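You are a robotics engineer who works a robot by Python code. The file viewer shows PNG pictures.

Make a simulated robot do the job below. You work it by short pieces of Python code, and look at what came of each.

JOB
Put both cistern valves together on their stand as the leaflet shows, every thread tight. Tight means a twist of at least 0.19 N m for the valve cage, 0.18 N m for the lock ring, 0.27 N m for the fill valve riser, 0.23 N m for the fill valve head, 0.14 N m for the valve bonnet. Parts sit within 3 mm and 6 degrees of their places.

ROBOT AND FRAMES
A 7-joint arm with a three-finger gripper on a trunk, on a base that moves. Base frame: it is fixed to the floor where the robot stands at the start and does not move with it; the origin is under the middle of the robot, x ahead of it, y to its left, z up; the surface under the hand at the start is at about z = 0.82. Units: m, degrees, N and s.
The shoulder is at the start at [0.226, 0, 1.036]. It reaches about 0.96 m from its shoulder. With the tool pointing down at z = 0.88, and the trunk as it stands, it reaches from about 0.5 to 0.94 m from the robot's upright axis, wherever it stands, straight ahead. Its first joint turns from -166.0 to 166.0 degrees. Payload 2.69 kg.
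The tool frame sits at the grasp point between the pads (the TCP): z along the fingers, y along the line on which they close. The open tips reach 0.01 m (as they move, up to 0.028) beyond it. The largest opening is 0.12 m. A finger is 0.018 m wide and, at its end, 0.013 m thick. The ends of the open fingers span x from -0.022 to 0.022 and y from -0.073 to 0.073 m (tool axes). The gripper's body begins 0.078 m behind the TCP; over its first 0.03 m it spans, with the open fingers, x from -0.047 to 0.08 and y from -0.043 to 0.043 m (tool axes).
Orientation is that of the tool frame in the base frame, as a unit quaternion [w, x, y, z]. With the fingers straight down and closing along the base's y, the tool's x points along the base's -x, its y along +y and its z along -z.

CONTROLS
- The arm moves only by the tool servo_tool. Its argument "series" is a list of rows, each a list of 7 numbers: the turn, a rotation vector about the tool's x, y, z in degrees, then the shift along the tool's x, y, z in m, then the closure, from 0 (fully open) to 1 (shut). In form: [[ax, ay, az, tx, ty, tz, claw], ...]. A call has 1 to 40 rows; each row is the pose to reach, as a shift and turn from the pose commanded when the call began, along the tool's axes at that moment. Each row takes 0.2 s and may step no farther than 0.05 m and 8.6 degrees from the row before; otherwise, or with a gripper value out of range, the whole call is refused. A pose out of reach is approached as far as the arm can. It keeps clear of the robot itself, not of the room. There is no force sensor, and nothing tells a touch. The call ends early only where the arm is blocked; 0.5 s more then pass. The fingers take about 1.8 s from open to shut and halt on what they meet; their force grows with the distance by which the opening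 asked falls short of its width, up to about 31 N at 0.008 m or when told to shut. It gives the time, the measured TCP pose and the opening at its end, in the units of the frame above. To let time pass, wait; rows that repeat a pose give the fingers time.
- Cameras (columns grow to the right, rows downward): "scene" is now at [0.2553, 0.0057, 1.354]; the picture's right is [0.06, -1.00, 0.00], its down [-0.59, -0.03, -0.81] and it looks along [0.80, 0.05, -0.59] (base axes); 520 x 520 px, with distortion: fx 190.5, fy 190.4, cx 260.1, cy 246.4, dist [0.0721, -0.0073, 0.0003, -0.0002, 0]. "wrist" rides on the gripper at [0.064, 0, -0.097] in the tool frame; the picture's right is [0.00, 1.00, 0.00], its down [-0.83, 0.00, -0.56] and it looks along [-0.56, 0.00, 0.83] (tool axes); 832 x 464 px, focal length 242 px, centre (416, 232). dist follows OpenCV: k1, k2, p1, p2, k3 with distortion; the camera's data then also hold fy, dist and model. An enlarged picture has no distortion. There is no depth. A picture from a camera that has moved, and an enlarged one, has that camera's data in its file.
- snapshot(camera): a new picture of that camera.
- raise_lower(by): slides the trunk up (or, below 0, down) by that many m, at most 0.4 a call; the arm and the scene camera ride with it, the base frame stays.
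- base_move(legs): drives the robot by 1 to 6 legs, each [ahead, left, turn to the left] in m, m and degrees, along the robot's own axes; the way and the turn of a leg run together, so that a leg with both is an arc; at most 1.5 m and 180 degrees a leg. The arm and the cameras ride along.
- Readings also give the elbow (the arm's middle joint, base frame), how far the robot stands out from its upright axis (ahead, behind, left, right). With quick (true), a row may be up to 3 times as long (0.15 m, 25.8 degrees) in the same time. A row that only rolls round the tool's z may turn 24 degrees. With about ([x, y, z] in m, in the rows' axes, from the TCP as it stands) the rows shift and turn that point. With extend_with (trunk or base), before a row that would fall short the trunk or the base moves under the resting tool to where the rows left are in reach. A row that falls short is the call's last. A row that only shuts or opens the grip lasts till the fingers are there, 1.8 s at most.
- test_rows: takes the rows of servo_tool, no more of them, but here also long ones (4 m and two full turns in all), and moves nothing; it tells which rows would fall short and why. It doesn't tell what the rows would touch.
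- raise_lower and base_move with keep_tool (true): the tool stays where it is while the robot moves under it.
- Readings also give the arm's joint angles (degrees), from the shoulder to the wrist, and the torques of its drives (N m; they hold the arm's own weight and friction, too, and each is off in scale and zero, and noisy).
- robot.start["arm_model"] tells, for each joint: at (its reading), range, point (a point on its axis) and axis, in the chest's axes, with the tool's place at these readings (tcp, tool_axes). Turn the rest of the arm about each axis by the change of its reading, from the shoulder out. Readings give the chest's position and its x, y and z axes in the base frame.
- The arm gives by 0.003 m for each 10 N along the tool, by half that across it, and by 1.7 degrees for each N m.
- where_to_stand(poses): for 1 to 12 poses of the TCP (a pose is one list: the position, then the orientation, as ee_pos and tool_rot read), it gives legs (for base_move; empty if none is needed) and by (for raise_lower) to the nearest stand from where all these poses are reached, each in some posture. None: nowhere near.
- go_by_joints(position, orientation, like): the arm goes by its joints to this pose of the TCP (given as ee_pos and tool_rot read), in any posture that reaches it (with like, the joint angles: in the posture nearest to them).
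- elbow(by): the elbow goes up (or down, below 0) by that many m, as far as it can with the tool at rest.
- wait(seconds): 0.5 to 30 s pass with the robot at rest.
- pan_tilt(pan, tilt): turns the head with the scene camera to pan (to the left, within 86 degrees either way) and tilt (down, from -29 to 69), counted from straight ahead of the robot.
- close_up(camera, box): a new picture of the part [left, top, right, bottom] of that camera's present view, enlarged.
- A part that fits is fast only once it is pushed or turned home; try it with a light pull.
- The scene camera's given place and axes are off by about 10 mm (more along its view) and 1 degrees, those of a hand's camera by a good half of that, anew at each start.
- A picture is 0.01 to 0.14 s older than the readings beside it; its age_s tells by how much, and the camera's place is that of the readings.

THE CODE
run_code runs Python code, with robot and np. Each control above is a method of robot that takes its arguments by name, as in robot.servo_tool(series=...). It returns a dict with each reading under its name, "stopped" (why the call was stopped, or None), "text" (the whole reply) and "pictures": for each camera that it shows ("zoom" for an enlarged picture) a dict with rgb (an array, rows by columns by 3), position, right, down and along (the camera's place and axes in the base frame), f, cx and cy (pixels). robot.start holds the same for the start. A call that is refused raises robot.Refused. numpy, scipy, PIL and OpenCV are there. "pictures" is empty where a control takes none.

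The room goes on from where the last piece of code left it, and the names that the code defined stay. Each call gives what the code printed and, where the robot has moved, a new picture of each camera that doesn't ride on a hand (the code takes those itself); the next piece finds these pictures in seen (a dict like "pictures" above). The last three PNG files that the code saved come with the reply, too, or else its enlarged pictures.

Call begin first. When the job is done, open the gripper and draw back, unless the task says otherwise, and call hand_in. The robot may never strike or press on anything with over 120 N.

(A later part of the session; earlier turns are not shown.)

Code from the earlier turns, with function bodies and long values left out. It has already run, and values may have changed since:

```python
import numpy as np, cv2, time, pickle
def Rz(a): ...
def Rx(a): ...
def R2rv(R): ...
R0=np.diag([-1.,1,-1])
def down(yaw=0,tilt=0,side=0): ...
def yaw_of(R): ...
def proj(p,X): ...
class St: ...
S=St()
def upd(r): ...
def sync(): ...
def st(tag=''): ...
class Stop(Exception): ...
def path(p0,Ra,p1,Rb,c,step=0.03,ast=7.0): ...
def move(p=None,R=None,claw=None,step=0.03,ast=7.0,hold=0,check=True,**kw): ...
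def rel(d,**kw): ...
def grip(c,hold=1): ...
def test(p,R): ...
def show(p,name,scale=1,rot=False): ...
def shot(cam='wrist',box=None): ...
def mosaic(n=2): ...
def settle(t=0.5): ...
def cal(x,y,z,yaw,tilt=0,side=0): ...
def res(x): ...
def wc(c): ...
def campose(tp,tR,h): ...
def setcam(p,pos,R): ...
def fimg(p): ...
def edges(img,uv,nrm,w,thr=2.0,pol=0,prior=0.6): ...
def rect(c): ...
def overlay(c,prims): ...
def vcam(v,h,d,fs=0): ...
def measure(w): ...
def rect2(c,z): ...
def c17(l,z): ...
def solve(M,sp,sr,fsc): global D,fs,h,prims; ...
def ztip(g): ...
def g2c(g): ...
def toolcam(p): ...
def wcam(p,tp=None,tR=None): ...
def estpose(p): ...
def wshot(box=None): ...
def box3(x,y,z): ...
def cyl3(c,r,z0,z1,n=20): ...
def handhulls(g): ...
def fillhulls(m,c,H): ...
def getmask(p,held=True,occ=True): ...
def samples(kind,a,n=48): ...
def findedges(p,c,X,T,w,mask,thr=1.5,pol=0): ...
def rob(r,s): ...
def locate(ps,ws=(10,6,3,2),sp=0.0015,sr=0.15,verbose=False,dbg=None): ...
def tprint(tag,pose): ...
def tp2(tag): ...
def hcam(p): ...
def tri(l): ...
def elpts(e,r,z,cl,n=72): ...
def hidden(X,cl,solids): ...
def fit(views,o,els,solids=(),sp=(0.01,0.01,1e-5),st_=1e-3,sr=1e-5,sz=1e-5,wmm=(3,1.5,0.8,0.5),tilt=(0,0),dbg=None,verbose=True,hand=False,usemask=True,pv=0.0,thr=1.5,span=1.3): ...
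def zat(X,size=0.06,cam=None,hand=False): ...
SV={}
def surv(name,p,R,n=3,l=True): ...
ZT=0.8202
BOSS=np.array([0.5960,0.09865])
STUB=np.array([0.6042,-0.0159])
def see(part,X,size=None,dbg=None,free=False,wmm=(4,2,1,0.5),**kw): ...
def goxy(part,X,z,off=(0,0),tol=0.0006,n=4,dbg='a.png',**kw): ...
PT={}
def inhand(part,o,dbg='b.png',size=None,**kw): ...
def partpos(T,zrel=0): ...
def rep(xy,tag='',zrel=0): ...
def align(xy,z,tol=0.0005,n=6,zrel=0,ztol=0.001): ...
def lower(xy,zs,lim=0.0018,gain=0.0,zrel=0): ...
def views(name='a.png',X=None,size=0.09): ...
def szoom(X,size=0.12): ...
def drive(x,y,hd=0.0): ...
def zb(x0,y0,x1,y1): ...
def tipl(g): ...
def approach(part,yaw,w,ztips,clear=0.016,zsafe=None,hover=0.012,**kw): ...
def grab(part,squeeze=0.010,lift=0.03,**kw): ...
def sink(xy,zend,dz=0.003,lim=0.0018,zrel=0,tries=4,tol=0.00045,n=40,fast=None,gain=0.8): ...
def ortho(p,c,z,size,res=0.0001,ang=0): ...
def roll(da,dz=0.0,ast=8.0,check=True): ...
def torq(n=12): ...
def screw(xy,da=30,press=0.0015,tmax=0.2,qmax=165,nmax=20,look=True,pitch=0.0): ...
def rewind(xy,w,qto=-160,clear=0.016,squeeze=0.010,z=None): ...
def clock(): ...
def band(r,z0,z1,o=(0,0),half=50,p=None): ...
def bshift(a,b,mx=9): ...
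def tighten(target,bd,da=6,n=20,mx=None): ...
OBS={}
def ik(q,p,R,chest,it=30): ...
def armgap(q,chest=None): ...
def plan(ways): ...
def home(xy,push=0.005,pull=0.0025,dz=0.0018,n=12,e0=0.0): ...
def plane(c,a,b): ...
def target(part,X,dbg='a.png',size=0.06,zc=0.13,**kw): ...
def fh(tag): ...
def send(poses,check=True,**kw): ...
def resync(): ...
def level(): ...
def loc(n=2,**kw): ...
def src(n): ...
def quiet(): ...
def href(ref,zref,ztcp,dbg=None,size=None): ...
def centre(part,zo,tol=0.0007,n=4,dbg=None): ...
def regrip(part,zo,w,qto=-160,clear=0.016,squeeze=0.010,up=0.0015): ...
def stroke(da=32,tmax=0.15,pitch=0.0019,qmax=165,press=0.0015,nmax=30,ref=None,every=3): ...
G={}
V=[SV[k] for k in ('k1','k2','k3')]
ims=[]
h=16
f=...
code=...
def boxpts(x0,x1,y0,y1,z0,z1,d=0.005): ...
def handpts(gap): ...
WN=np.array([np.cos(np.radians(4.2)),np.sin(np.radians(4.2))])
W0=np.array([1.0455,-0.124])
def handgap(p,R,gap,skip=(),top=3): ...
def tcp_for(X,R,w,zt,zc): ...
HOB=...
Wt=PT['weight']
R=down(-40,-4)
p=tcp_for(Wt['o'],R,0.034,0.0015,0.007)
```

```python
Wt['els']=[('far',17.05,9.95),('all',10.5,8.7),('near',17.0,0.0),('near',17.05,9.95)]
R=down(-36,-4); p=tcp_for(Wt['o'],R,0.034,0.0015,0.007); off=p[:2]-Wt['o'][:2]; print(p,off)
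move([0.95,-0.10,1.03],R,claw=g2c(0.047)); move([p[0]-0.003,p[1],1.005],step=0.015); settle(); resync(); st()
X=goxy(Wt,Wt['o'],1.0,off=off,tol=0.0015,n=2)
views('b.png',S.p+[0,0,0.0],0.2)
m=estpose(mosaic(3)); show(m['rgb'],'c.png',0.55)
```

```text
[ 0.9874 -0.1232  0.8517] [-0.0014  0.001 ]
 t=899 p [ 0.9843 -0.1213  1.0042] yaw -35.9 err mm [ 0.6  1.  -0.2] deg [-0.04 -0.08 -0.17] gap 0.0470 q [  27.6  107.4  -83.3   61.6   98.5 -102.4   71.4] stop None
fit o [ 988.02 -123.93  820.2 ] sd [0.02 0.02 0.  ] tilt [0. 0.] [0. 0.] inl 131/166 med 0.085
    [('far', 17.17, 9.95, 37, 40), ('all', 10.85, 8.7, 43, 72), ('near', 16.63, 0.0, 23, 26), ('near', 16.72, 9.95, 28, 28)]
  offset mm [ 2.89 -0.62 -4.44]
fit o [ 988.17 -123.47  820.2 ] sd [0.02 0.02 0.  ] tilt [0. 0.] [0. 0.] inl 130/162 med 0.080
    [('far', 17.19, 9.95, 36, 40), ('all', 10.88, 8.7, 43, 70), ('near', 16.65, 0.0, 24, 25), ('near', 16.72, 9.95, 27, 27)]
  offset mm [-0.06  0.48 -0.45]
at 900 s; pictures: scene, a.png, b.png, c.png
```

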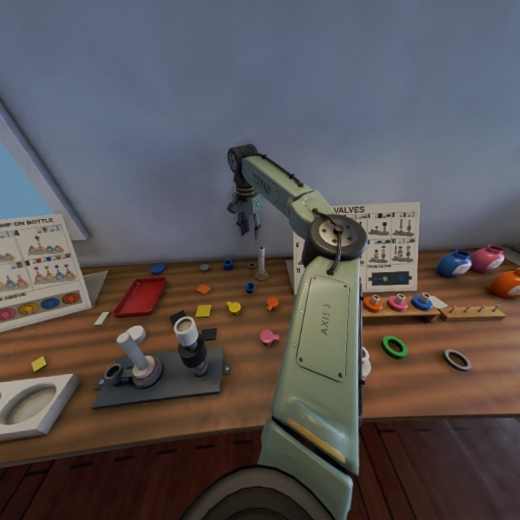

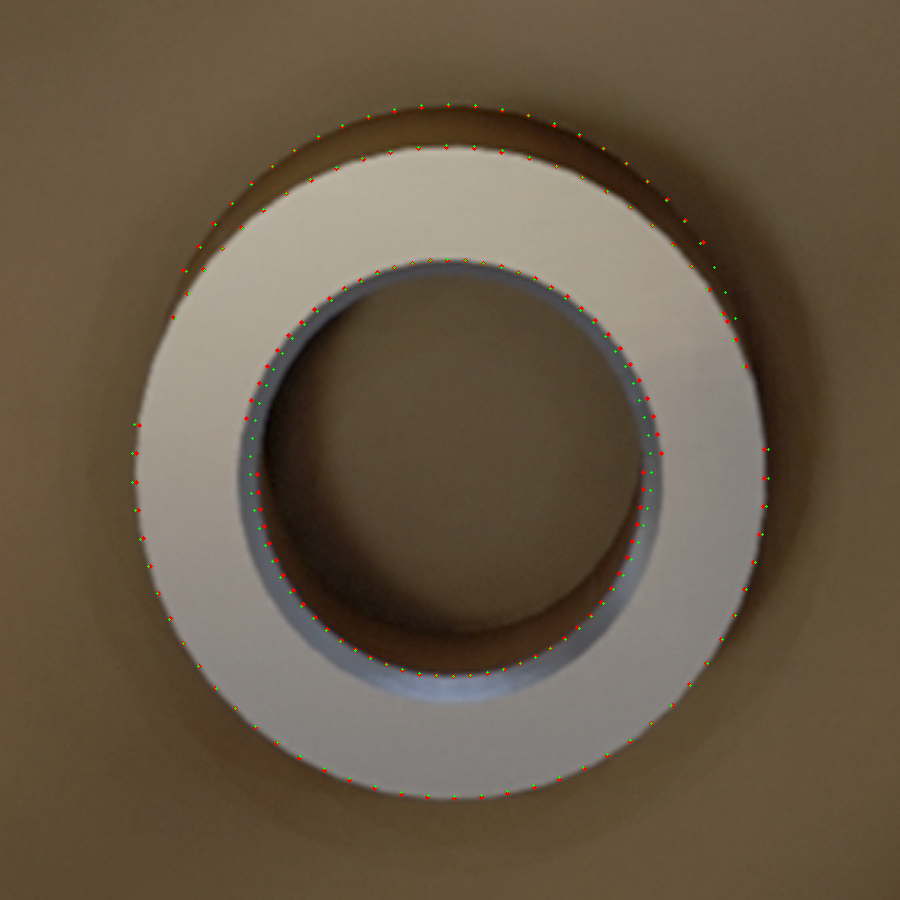

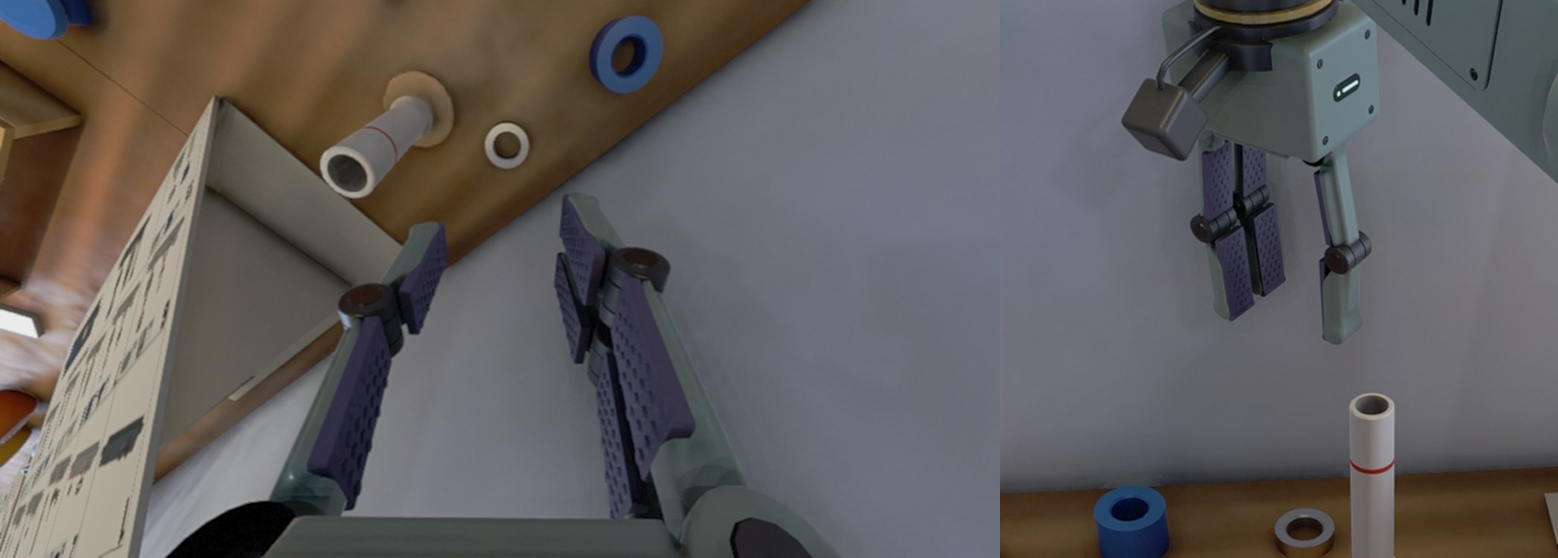

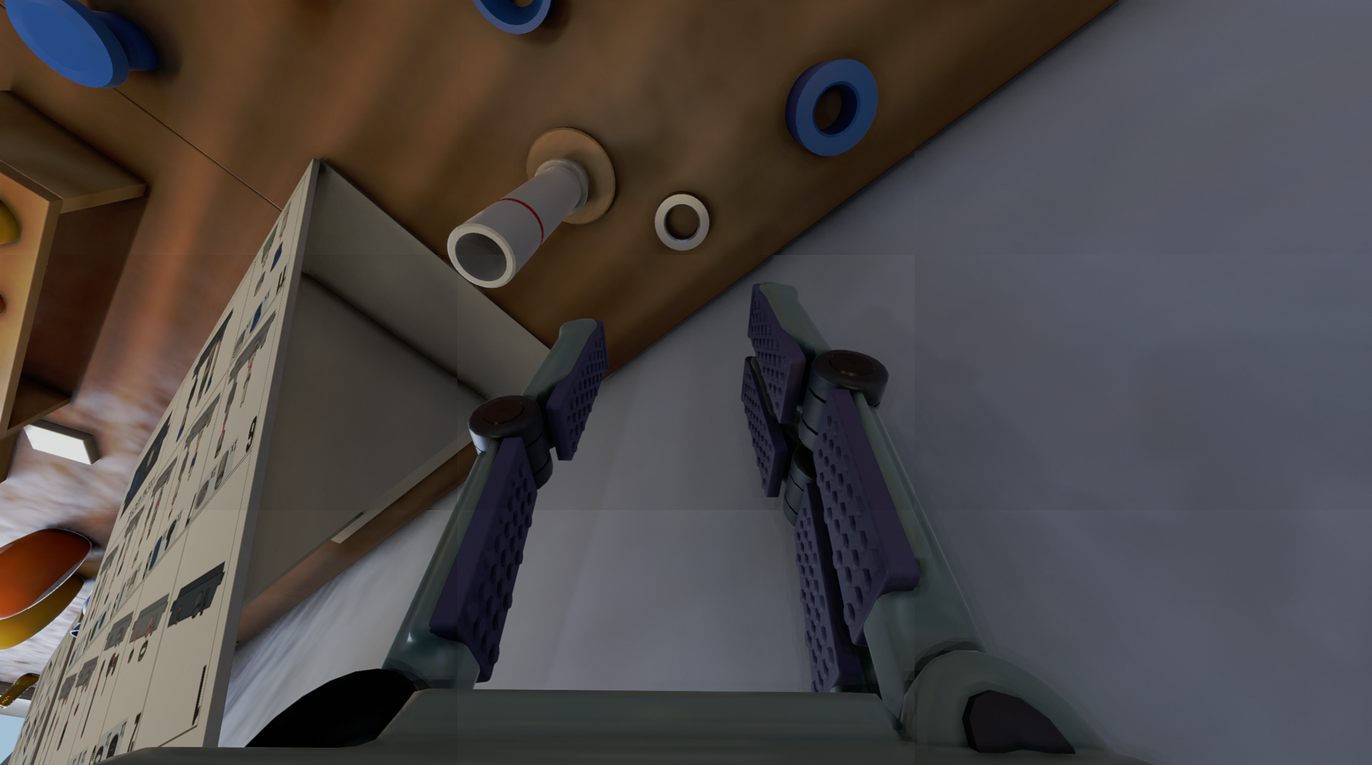

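```python
Wt['els']=[('far',17.0,10.0),('near',16.9,0.0),('near',16.9,10.0)]; Wt['o']=X
rel([0,0,-0.06],step=0.012); X=goxy(Wt,X,0.94,off=off,tol=0.0015,n=2,dbg=None)
rel([0,0,-0.045],step=0.01); X=goxy(Wt,X,0.895,off=off,tol=0.0015,n=2,dbg=None); st()
s1=szoom(np.r_[PT['oft']['o'][:2],0.95],0.16)
rel([0,0,-0.025],step=0.008); X=goxy(Wt,X,0.870,off=off,tol=0.001,n=3); st(); Wt['o']=X
s2=szoom(np.r_[PT['oft']['o'][:2],0.92],0.22)
show((255*(np.hstack([s1['rgb'],s2['rgb']])/255.)**0.7),'b.png',1.4)
```

```text
fit o [ 988.62 -123.62  820.2 ] sd [0.04 0.03 0.  ] tilt [0. 0.] [0. 0.] inl 94/96 med 0.009
    [('far', 16.94, 10.0, 40, 40), ('near', 16.87, 0.0, 26, 28), ('near', 16.94, 10.0, 28, 28)]
  offset mm [ 0.44 -0.34  0.38]
fit o [ 988.89 -123.96  820.2 ] sd [0.04 0.03 0.  ] tilt [0. 0.] [0. 0.] inl 91/96 med 0.009
    [('far', 16.97, 10.0, 40, 40), ('near', 16.87, 0.0, 23, 28), ('near', 16.95, 10.0, 28, 28)]
  offset mm [0.22 0.3  0.38]
 t=902 p [ 0.9884 -0.1232  0.895 ] yaw -35.9 err mm [ 1.8 -0.3  0. ] deg [-0.15 -0.05 -0.17] gap 0.0470 q [ 30.5  99.6 -88.4  69.4  94.6 -93.6  74.8] stop None
fit o [ 988.29 -123.48  820.2 ] sd [0.04 0.03 0.  ] tilt [0. 0.] [0. 0.] inl 90/94 med 0.008
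    [('far', 16.89, 10.0, 40, 40), ('near', 16.78, 0.0, 22, 26), ('near', 16.86, 10.0, 28, 28)]
  offset mm [-1.39  0.78  0.22]
fit o [ 988.54 -123.49  820.2 ] sd [0.04 0.03 0.  ] tilt [0. 0.] [0. 0.] inl 92/94 med 0.010
    [('far', 16.89, 10.0, 40, 40), ('near', 16.81, 0.0, 23, 25), ('near', 16.88, 10.0, 29, 29)]
  offset mm [ 0.76 -0.25  0.31]
 t=904 p [ 0.9863 -0.1208  0.8696] yaw -36.0 err mm [ 1.1  1.3 -0.6] deg [ 0.15 -0.26 -0.3 ] gap 0.0470 q [ 30.9  98.4 -90.3  70.7  94.1 -91.3  75.6] stop None
at 904 s; pictures: scene, a.png, b.png
```

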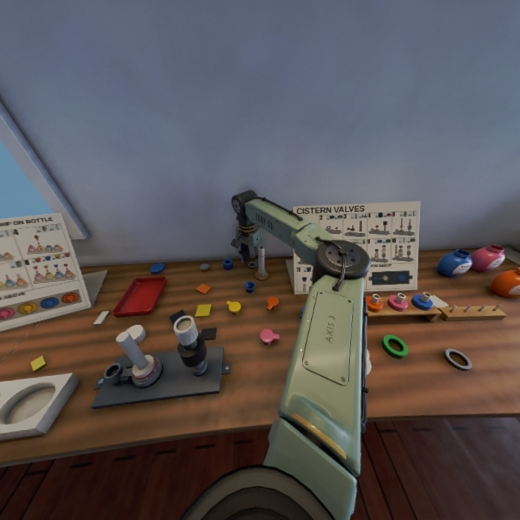

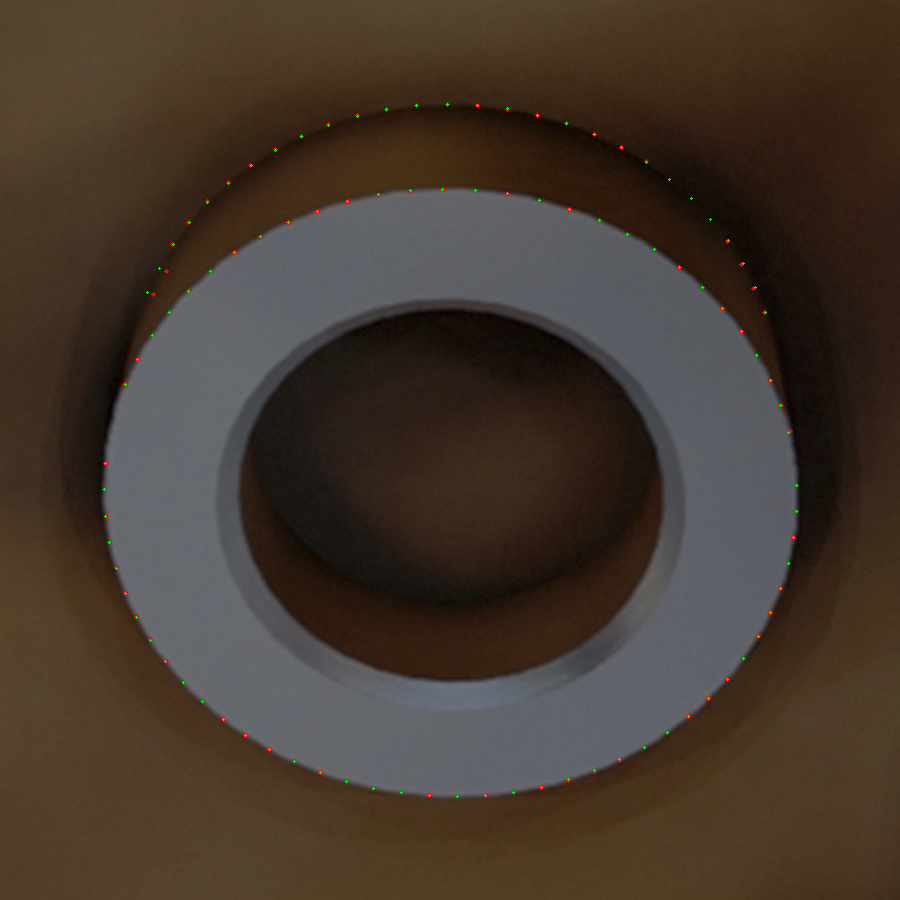

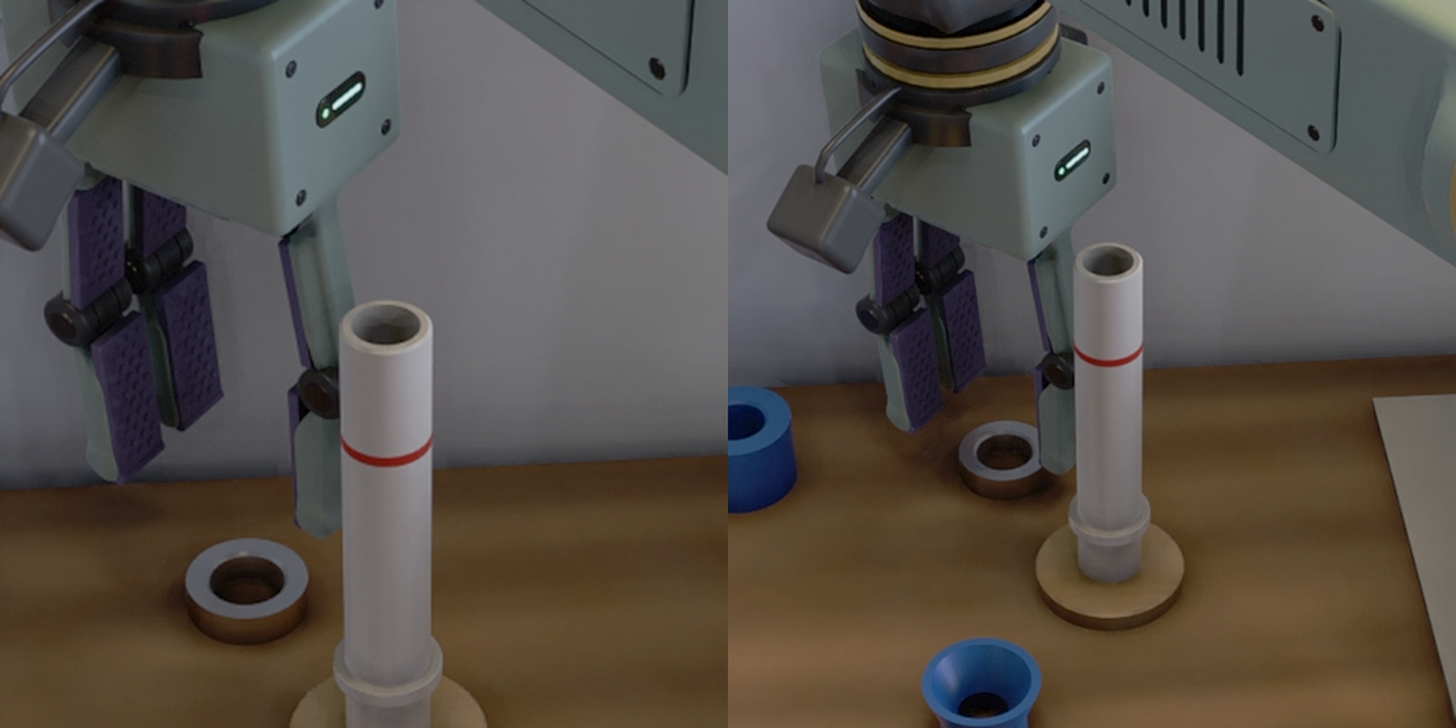

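```python
rel([0,0,0.8522-0.870],step=0.006); X=goxy(Wt,Wt['o'],0.8513,off=off,tol=0.0008,n=3); Wt['o']=X
e,eR=S.pic['ep'],S.pic['eR']; oh=R0@eR.T@(X-e); print('expected in hand',oh, R2rv(R0@eR.T@Rz(yaw_of(eR))))
grip(g2c(0.024)); print('gap',S.gap)
rel([0,0,0.03],step=0.008); st()
f=inhand(Wt,oh,tilt=tuple(R2rv(R0@eR.T@Rz(-36))[:2]),st_=3)
views('c.png',S.p-[0,0,0.02],0.09)
```

```text
fit o [ 989.02 -123.12  820.2 ] sd [0.04 0.03 0.  ] tilt [0. 0.] [0. 0.] inl 91/95 med 0.007
    [('far', 16.98, 10.0, 40, 40), ('near', 16.88, 0.0, 22, 26), ('near', 16.96, 10.0, 29, 29)]
  offset mm [ 2.95  0.57 -0.29]
fit o [ 988.7  -123.26  820.2 ] sd [0.04 0.03 0.  ] tilt [0. 0.] [0. 0.] inl 92/97 med 0.010
    [('far', 16.87, 10.0, 41, 41), ('near', 16.75, 0.0, 22, 27), ('near', 16.85, 10.0, 29, 29)]
  offset mm [-0.41 -0.61  0.33]
expected in hand [-0.0003 -0.0008 -0.0308] [-0.1061  3.8832  0.0036]
gap 0.0335
 t=908 p [ 0.9875 -0.121   0.8829] yaw -36.0 err mm [-0.7  0.6  0.8] deg [ 0.    0.03 -0.28] gap 0.0335 q [ 30.4  99.  -89.7  69.7  94.5 -92.3  75.1] stop None
fit o [  0.    -0.08 -31.41] sd [0.09 0.04 0.15] tilt [-0.12  3.87] [0.23 0.18] inl 78/78 med 0.009
    [('far', 17.0, 10.0, 25, 25), ('near', 16.9, 0.0, 28, 28), ('near', 16.9, 10.0, 25, 25)]
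at 908 s; pictures: scene, a.png, b.png, c.png
```

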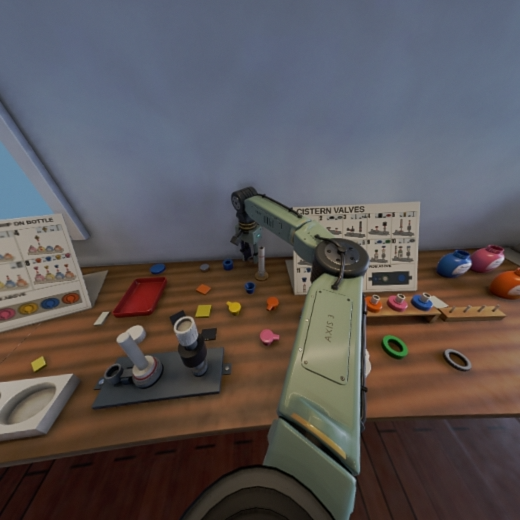

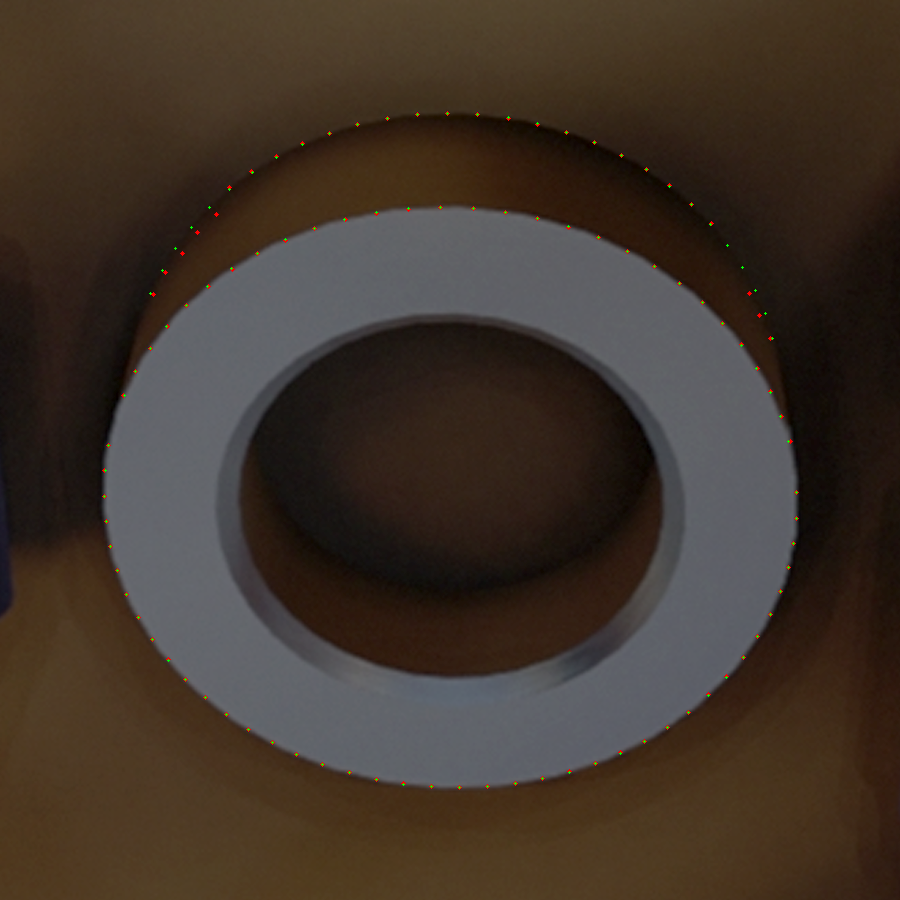

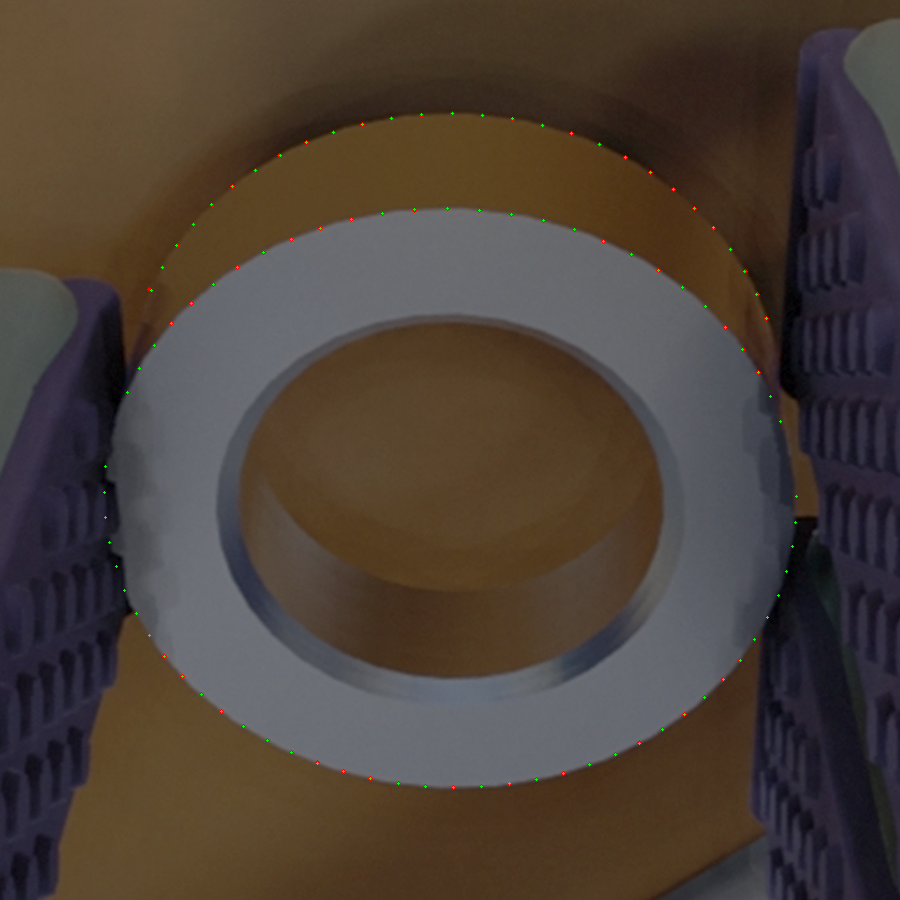

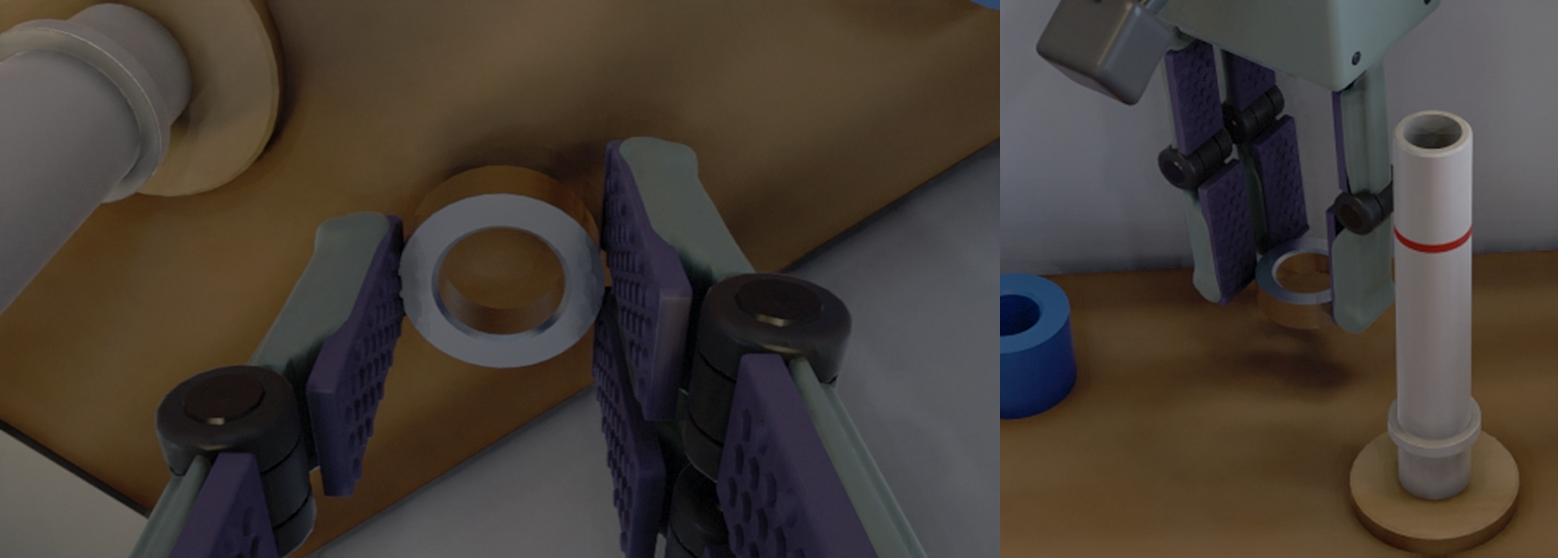

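```python
move([S.cp[0],S.cp[1],1.01],step=0.015); move([0.86,-0.10,1.07],down(4,-4))
drive(0.0,0.06,0)
R=down(4,-3.9)
plan([([BOSS[0],BOSS[1],1.07],R),([BOSS[0],BOSS[1],0.92],R)]); print(handgap(np.r_[BOSS,0.92],R,0.05))
move([BOSS[0]+0.0,BOSS[1],1.07],R); settle(); resync()
f=inhand(Wt,S.ho,tilt=tuple(S.ht),st_=1,dbg=None)
rep(BOSS)
LT=dict(els=[('far',9.85,123.85),('cyl',10.05,70,118),('near',19.92,0),('near',20.03,12.08)],solids=[(10,0,123)])
print(PT['lift'])
f=target(LT,np.r_[BOSS,0.8693],zc=0.1,size=0.09)
views('b.png',np.r_[BOSS,1.0],0.1)
```

```text
base [0.0004, 0.0657, -0.7] stop None tcp [0.7339 0.123  1.0684] yaw 3.2 [0.777, 0.306, 0.306, 0.306]
  at [0.596 0.099 1.07 ] q [  58.  109.  -58.  115.  119. -107.   63.] err 0.000 gap (0.181, 'fore', 'fill')
  at [0.596 0.099 0.92 ] q [ 60.  99. -73. 128. 104. -96.  66.] err 0.000 gap (0.04, 'wrist', 'flush')
  worst (0.04, 'wrist', 'flush')
[(0.0041, 'body', 'lift'), (0.0135, 'link1', 'lift'), (0.0135, 'link2', 'lift')]
fit o [  0.2   -0.11 -31.72] sd [0.09 0.04 0.15] tilt [-0.17  3.73] [0.23 0.18] inl 78/80 med 0.014
    [('far', 17.0, 10.0, 26, 26), ('near', 16.9, 0.0, 27, 28), ('near', 16.9, 10.0, 25, 26)]
 part off mm [5.33 2.2 ] z 1040.49 lean [0.19 0.32] | true-cmd [1.6 1.9 0.5] tau [13.42  7.78 -4.92  0.01] gap 0.0335 inl 80/110 [0.16 0.15 0.13]
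{'els': [('far', 9.85, 123.85), ('cyl', 10.05, 25, 115), ('near', 19.92, 0), ('all', 20.03, 12.08)], 'o': array([ 0.8621, -0.2188,  0.8202]), 'solids': [(9.9, 0, 123), (19.8, 0, 11.5)], 'zg': np.float64(0.9101456264653803), 'w': 0.02, 'zh': np.float64(0.9875155069847579)}
fit o [596.4   99.54 869.29] sd [0.04 0.02 0.13] tilt [0. 0.] [0. 0.] inl 100/106 med 0.054
    [('far', 9.85, 123.85, 24, 25), ('cyl', 10.05, 70.0, 31, 32), ('near', 19.92, 0.0, 22, 25), ('near', 20.03, 12.08, 23, 24)]
at 917 s; pictures: scene, a.png, b.png
```

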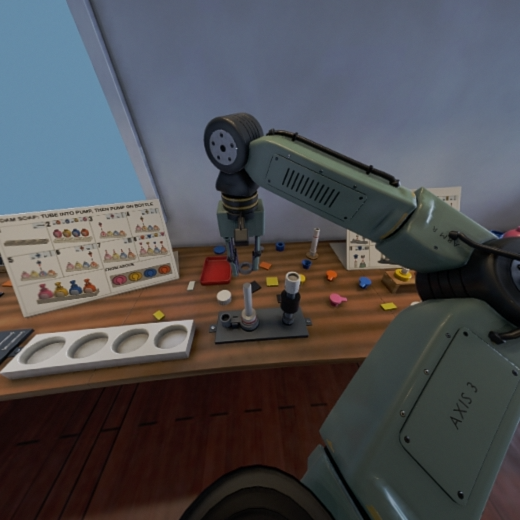

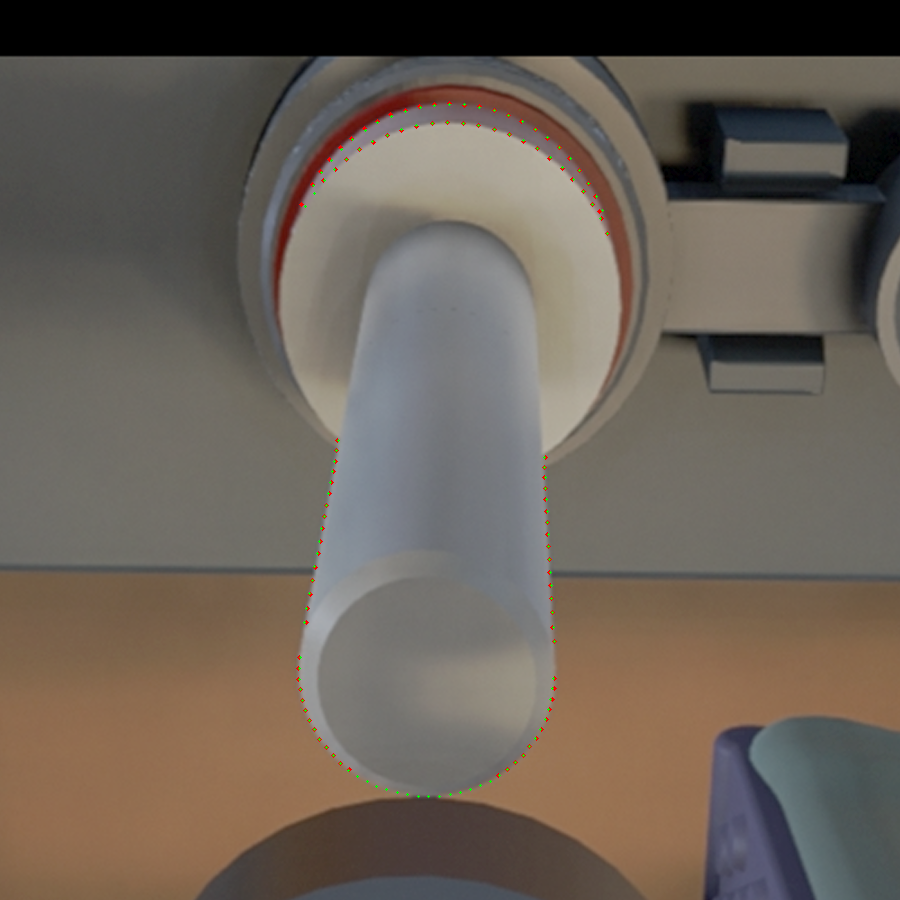

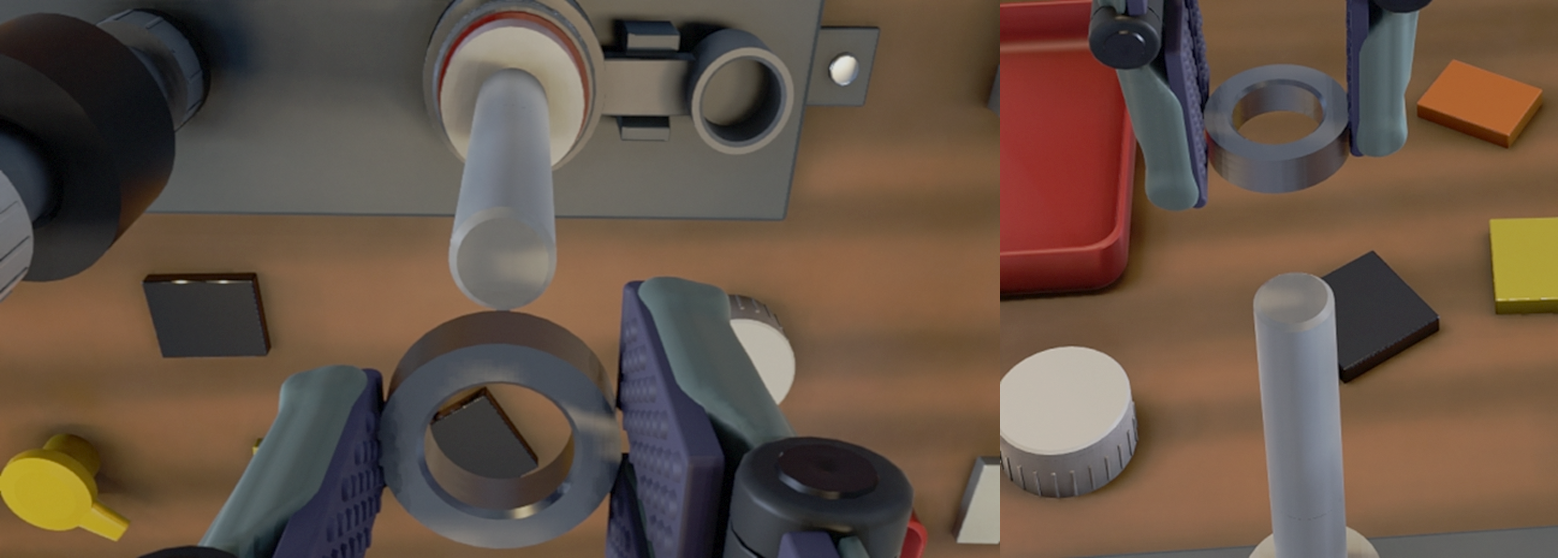

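```python
LP=np.array([0.5963,0.0993])
align(LP,1.005,tol=0.0007)
f=target(LT,np.r_[BOSS,0.8693],zc=0.07,size=0.09)
LP=(LP+f['o'][:2])/2; print(LP)
ok=sink(LP,0.8895,dz=0.003,fast=(0.982,0.008),tries=3,tol=0.0006); print(ok)
views('b.png',np.r_[BOSS,0.90],0.1)
```

```text
align part off mm [5.03 1.55] z 1040.49 lean [0.19 0.32] | true-cmd [1.6 1.9 0.5] tau [13.42  7.78 -4.92  0.01] gap 0.0335 inl 80/110 [0.16 0.15 0.13]
align part off mm [-1.69  0.34] z 1003.58 lean [0.19 0.33] | true-cmd [-0.1  2.2 -0.9] tau [13.34  7.92 -4.96 -0.02] gap 0.0335 inl 87/110 [0.18 0.14 0.11]
align part off mm [-0.63 -0.68] z 1005.33 lean [0.18 0.29] | true-cmd [-0.8  1.5 -0.6] tau [14.23  7.75 -4.85 -0.11] gap 0.0335 inl 72/110 [0.16 0.14 0.11]
align part off mm [0.35 0.11] z 1005.22 lean [0.2  0.29] | true-cmd [-0.3  1.8 -0.7] tau [14.27  7.43 -4.52 -0.02] gap 0.0335 inl 85/109 [0.17 0.14 0.11]
fit o [595.35  99.24 869.01] sd [0.08 0.02 0.41] tilt [0. 0.] [0. 0.] inl 73/75 med 0.059
    [('far', 9.85, 123.85, 0, 0), ('cyl', 10.05, 70.0, 23, 23), ('near', 19.92, 0.0, 26, 26), ('near', 20.03, 12.08, 24, 26)]
[0.5958 0.0993]
to 1002.2 part off mm [-0.52  0.31] z 1002.98 lean [0.15 0.31] | true-cmd [-1.   1.9  0.1] tau [13.35  7.15 -4.44 -0.01] gap 0.0335 inl 93/110 [0.16 0.14 0.11]
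to 999.2 part off mm [-0.53 -0.64] z 999.60 lean [0.19 0.31] | true-cmd [-1.   1.  -0.3] tau [13.01  7.92 -4.58 -0.06] gap 0.0335 inl 90/116 [0.17 0.14 0.11]
to 996.2 part off mm [-0.03  1.43] z 996.54 lean [0.22 0.28] | true-cmd [-0.4  2.5 -0.4] tau [13.97  8.17 -4.17 -0.04] gap 0.0335 inl 95/117 [0.18 0.13 0.11]
to 993.2 part off mm [-1.26 -0.34] z 993.53 lean [0.17 0.29] | true-cmd [-1.7  1.9 -0.4] tau [13.29  7.33 -4.93 -0.07] gap 0.0335 inl 100/119 [0.17 0.13 0.11]
to 990.2 part off mm [ 0.43 -0.34] z 989.15 lean [0.2 0.3] | true-cmd [-1.   1.9 -1.8] tau [13.84  8.51 -4.26 -0.09] gap 0.0335 inl 107/123 [0.15 0.13 0.1 ]
to 987.2 part off mm [ 0.45 -0.28] z 986.95 lean [0.19 0.31] | true-cmd [-1.  2. -1.] tau [13.02  7.98 -4.26  0.1 ] gap 0.0335 inl 102/122 [0.16 0.13 0.1 ]
to 984.2 part off mm [-0.25 -1.38] z 984.23 lean [0.19 0.28] | true-cmd [-1.7  0.9 -0.7] tau [14.09  7.85 -4.69 -0.13] gap 0.0335 inl 101/123 [0.16 0.13 0.1 ]
to 981.2 part off mm [-0.15 -0.33] z 981.34 lean [0.2  0.31] | true-cmd [-1.6  0.8 -0.6] tau [12.58  7.48 -4.24  0.09] gap 0.0335 inl 105/122 [0.15 0.13 0.1 ]
to 973.2 part off mm [-0.11  0.35] z 973.24 lean [0.09 0.29] | true-cmd [-1.6  1.5 -0.7] tau [12.81  8.08 -4.01 -0.04] gap 0.0335 inl 93/111 [0.16 0.13 0.1 ]
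to 965.2 part off mm [-0.02  0.91] z 965.45 lean [0.2  0.29] | true-cmd [-1.4  2.1 -0.5] tau [13.75  7.65 -3.46  0.05] gap 0.0335 inl 87/103 [0.15 0.12 0.1 ]
to 957.2 part off mm [ 1.64 -0.62] z 955.69 lean [0.11 0.36] | true-cmd [ 0.2  1.3 -2.2] tau [13.51  8.56 -4.64 -0.09] gap 0.0335 inl 86/91 [0.14 0.12 0.08]
to 949.2 part off mm [-0.72 -1.11] z 948.36 lean [0.13 0.32] | true-cmd [-0.9  0.3 -1.6] tau [13.64  8.07 -3.88  0.07] gap 0.0335 inl 82/85 [0.14 0.11 0.08]
to 941.2 part off mm [0.4  0.05] z 940.15 lean [0.11 0.31] | true-cmd [-0.3  0.5 -1.8] tau [13.73  8.16 -3.75  0.14] gap 0.0335 inl 74/75 [0.14 0.11 0.08]
to 933.2 part off mm [0.94 0.02] z 932.07 lean [0.13 0.33] | true-cmd [ 0.2  0.5 -1.8] tau [13.33  8.58 -3.51 -0.07] gap 0.0335 inl 79/81 [0.13 0.11 0.07]
to 925.2 part off mm [ 0.29 -0.16] z 923.78 lean [0.1  0.31] | true-cmd [ 0.3  0.3 -2.1] tau [12.78  8.86 -3.43 -0.02] gap 0.0335 inl 69/71 [0.13 0.11 0.07]
to 917.2 part off mm [ 1.06 -0.21] z 915.60 lean [0.13 0.3 ] | true-cmd [ 1.1  0.3 -2.3] tau [12.69  8.27 -3.66  0.02] gap 0.0335 inl 65/65 [0.13 0.1  0.07]
to 909.2 part off mm [-0.8  -0.26] z 908.41 lean [0.04 0.31] | true-cmd [ 0.   0.2 -1.5] tau [14.01  8.08 -3.26 -0.06] gap 0.0335 inl 65/65 [0.14 0.1  0.06]
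to 901.2 part off mm [-0.5  -0.43] z 900.42 lean [0.15 0.28] | true-cmd [-0.3  0.1 -1.5] tau [13.01  8.18 -2.83  0.03] gap 0.0335 inl 65/65 [0.13 0.1  0.06]
to 893.2 part off mm [ 0.72 -0.22] z 891.91 lean [0.13 0.33] | true-cmd [ 0.9  0.3 -2. ] tau [13.31  8.32 -3.64 -0.02] gap 0.0335 inl 64/64 [0.14 0.09 0.06]
to 889.5 part off mm [-0.71 -0.06] z 888.91 lean [0.06 0.32] | true-cmd [ 0.1  0.4 -1.3] tau [13.82  7.88 -2.54  0.03] gap 0.0335 inl 64/65 [0.14 0.09 0.06]
True
at 937 s; pictures: scene, a.png, b.png
```

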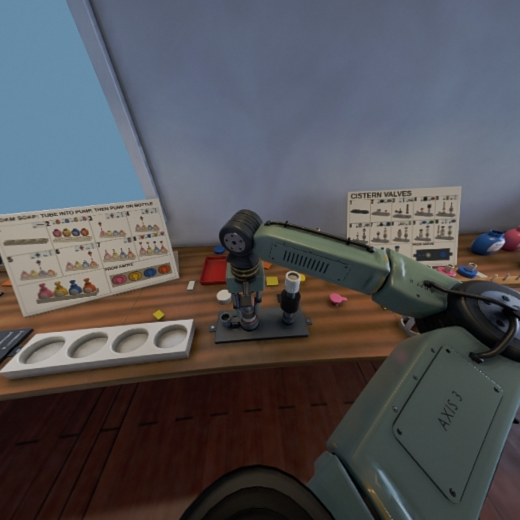

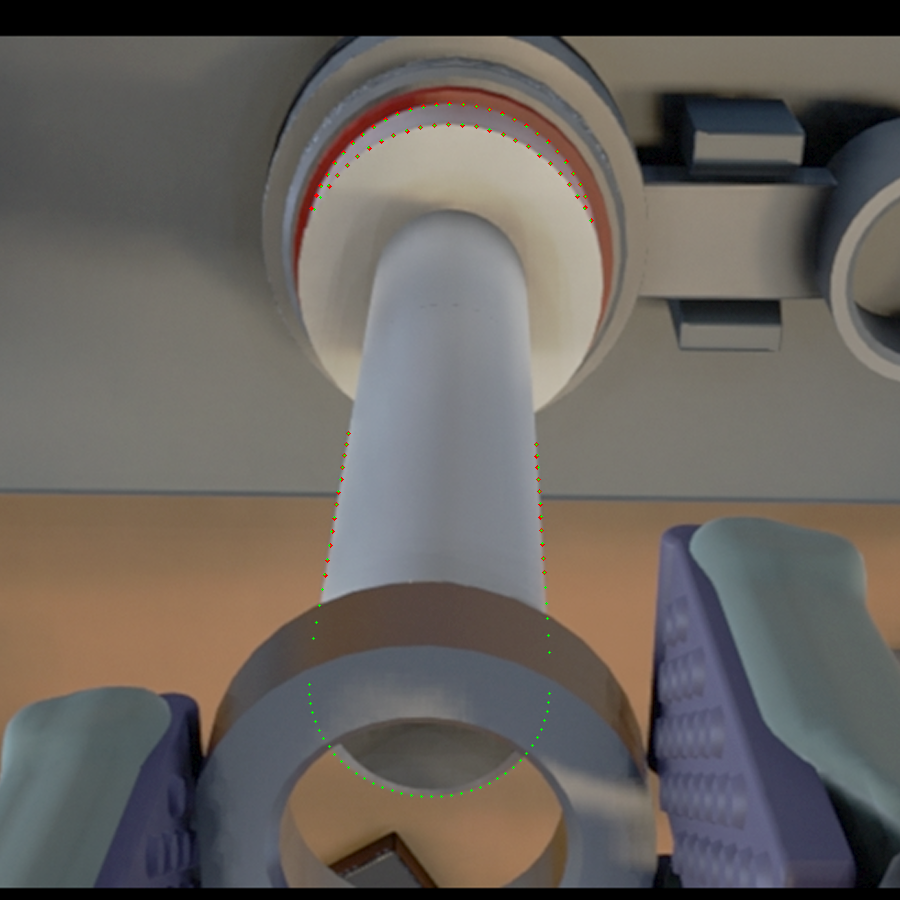

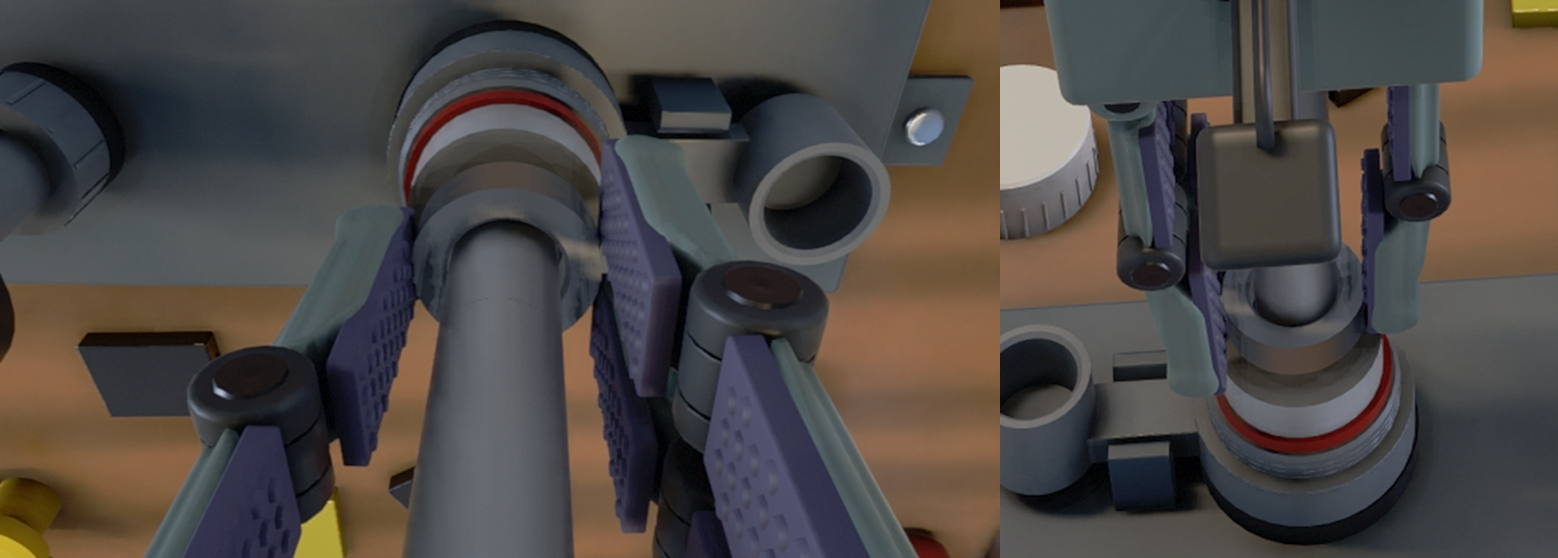

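```python
rel([0,0,-0.003],step=0.003); rep(LP)
grip(g2c(0.05)); S.held=[]; settle()
T=loc(); tprint('open',T)
p=zat(np.r_[BOSS,0.885],0.08); p['ep'],p['eR']=T
f=fit([p],np.r_[BOSS,0.8813],[('near',16.9,0.0),('near',16.9,10.0),('far',17,10.0)],solids=[(10,0,110)],sp=(0.001,0.001,0.003),dbg='a.png')
f=fit([p],np.r_[BOSS,0.8693],[('near',19.92,0),('near',20.03,12.08)],solids=[(17,12,22)],sp=(0.001,0.001,0.003))
move([S.cp[0],S.cp[1],1.07],step=0.015); move(R=down(4))
views('b.png',np.r_[BOSS,0.90],0.1)
```

```text
part off mm [-0.63 -0.19] z 885.89 lean [0.13 0.33] | true-cmd [ 0.2  0.3 -1.3] tau [13.69  8.41 -2.95  0.03] gap 0.0335 inl 63/64 [0.14 0.09 0.06]
open true-cmd mm [ 0.11  0.37 -1.34] deg [-0.   -0.04  0.02] | read [-0.9  2.  -0.9] 58 59 [0.15 0.09 0.06]
fit o [596.1   98.96 879.45] sd [0.07 0.02 0.15] tilt [0. 0.] [0. 0.] inl 70/78 med 0.048
    [('near', 16.9, 0.0, 22, 26), ('near', 16.9, 10.0, 25, 28), ('far', 17.0, 10.0, 23, 24)]
fit o [595.21  98.83 869.52] sd [0.18 0.03 0.47] tilt [0. 0.] [0. 0.] inl 50/55 med 0.072
    [('near', 19.92, 0.0, 27, 27), ('near', 20.03, 12.08, 23, 28)]
at 942 s; pictures: scene, a.png, b.png
```

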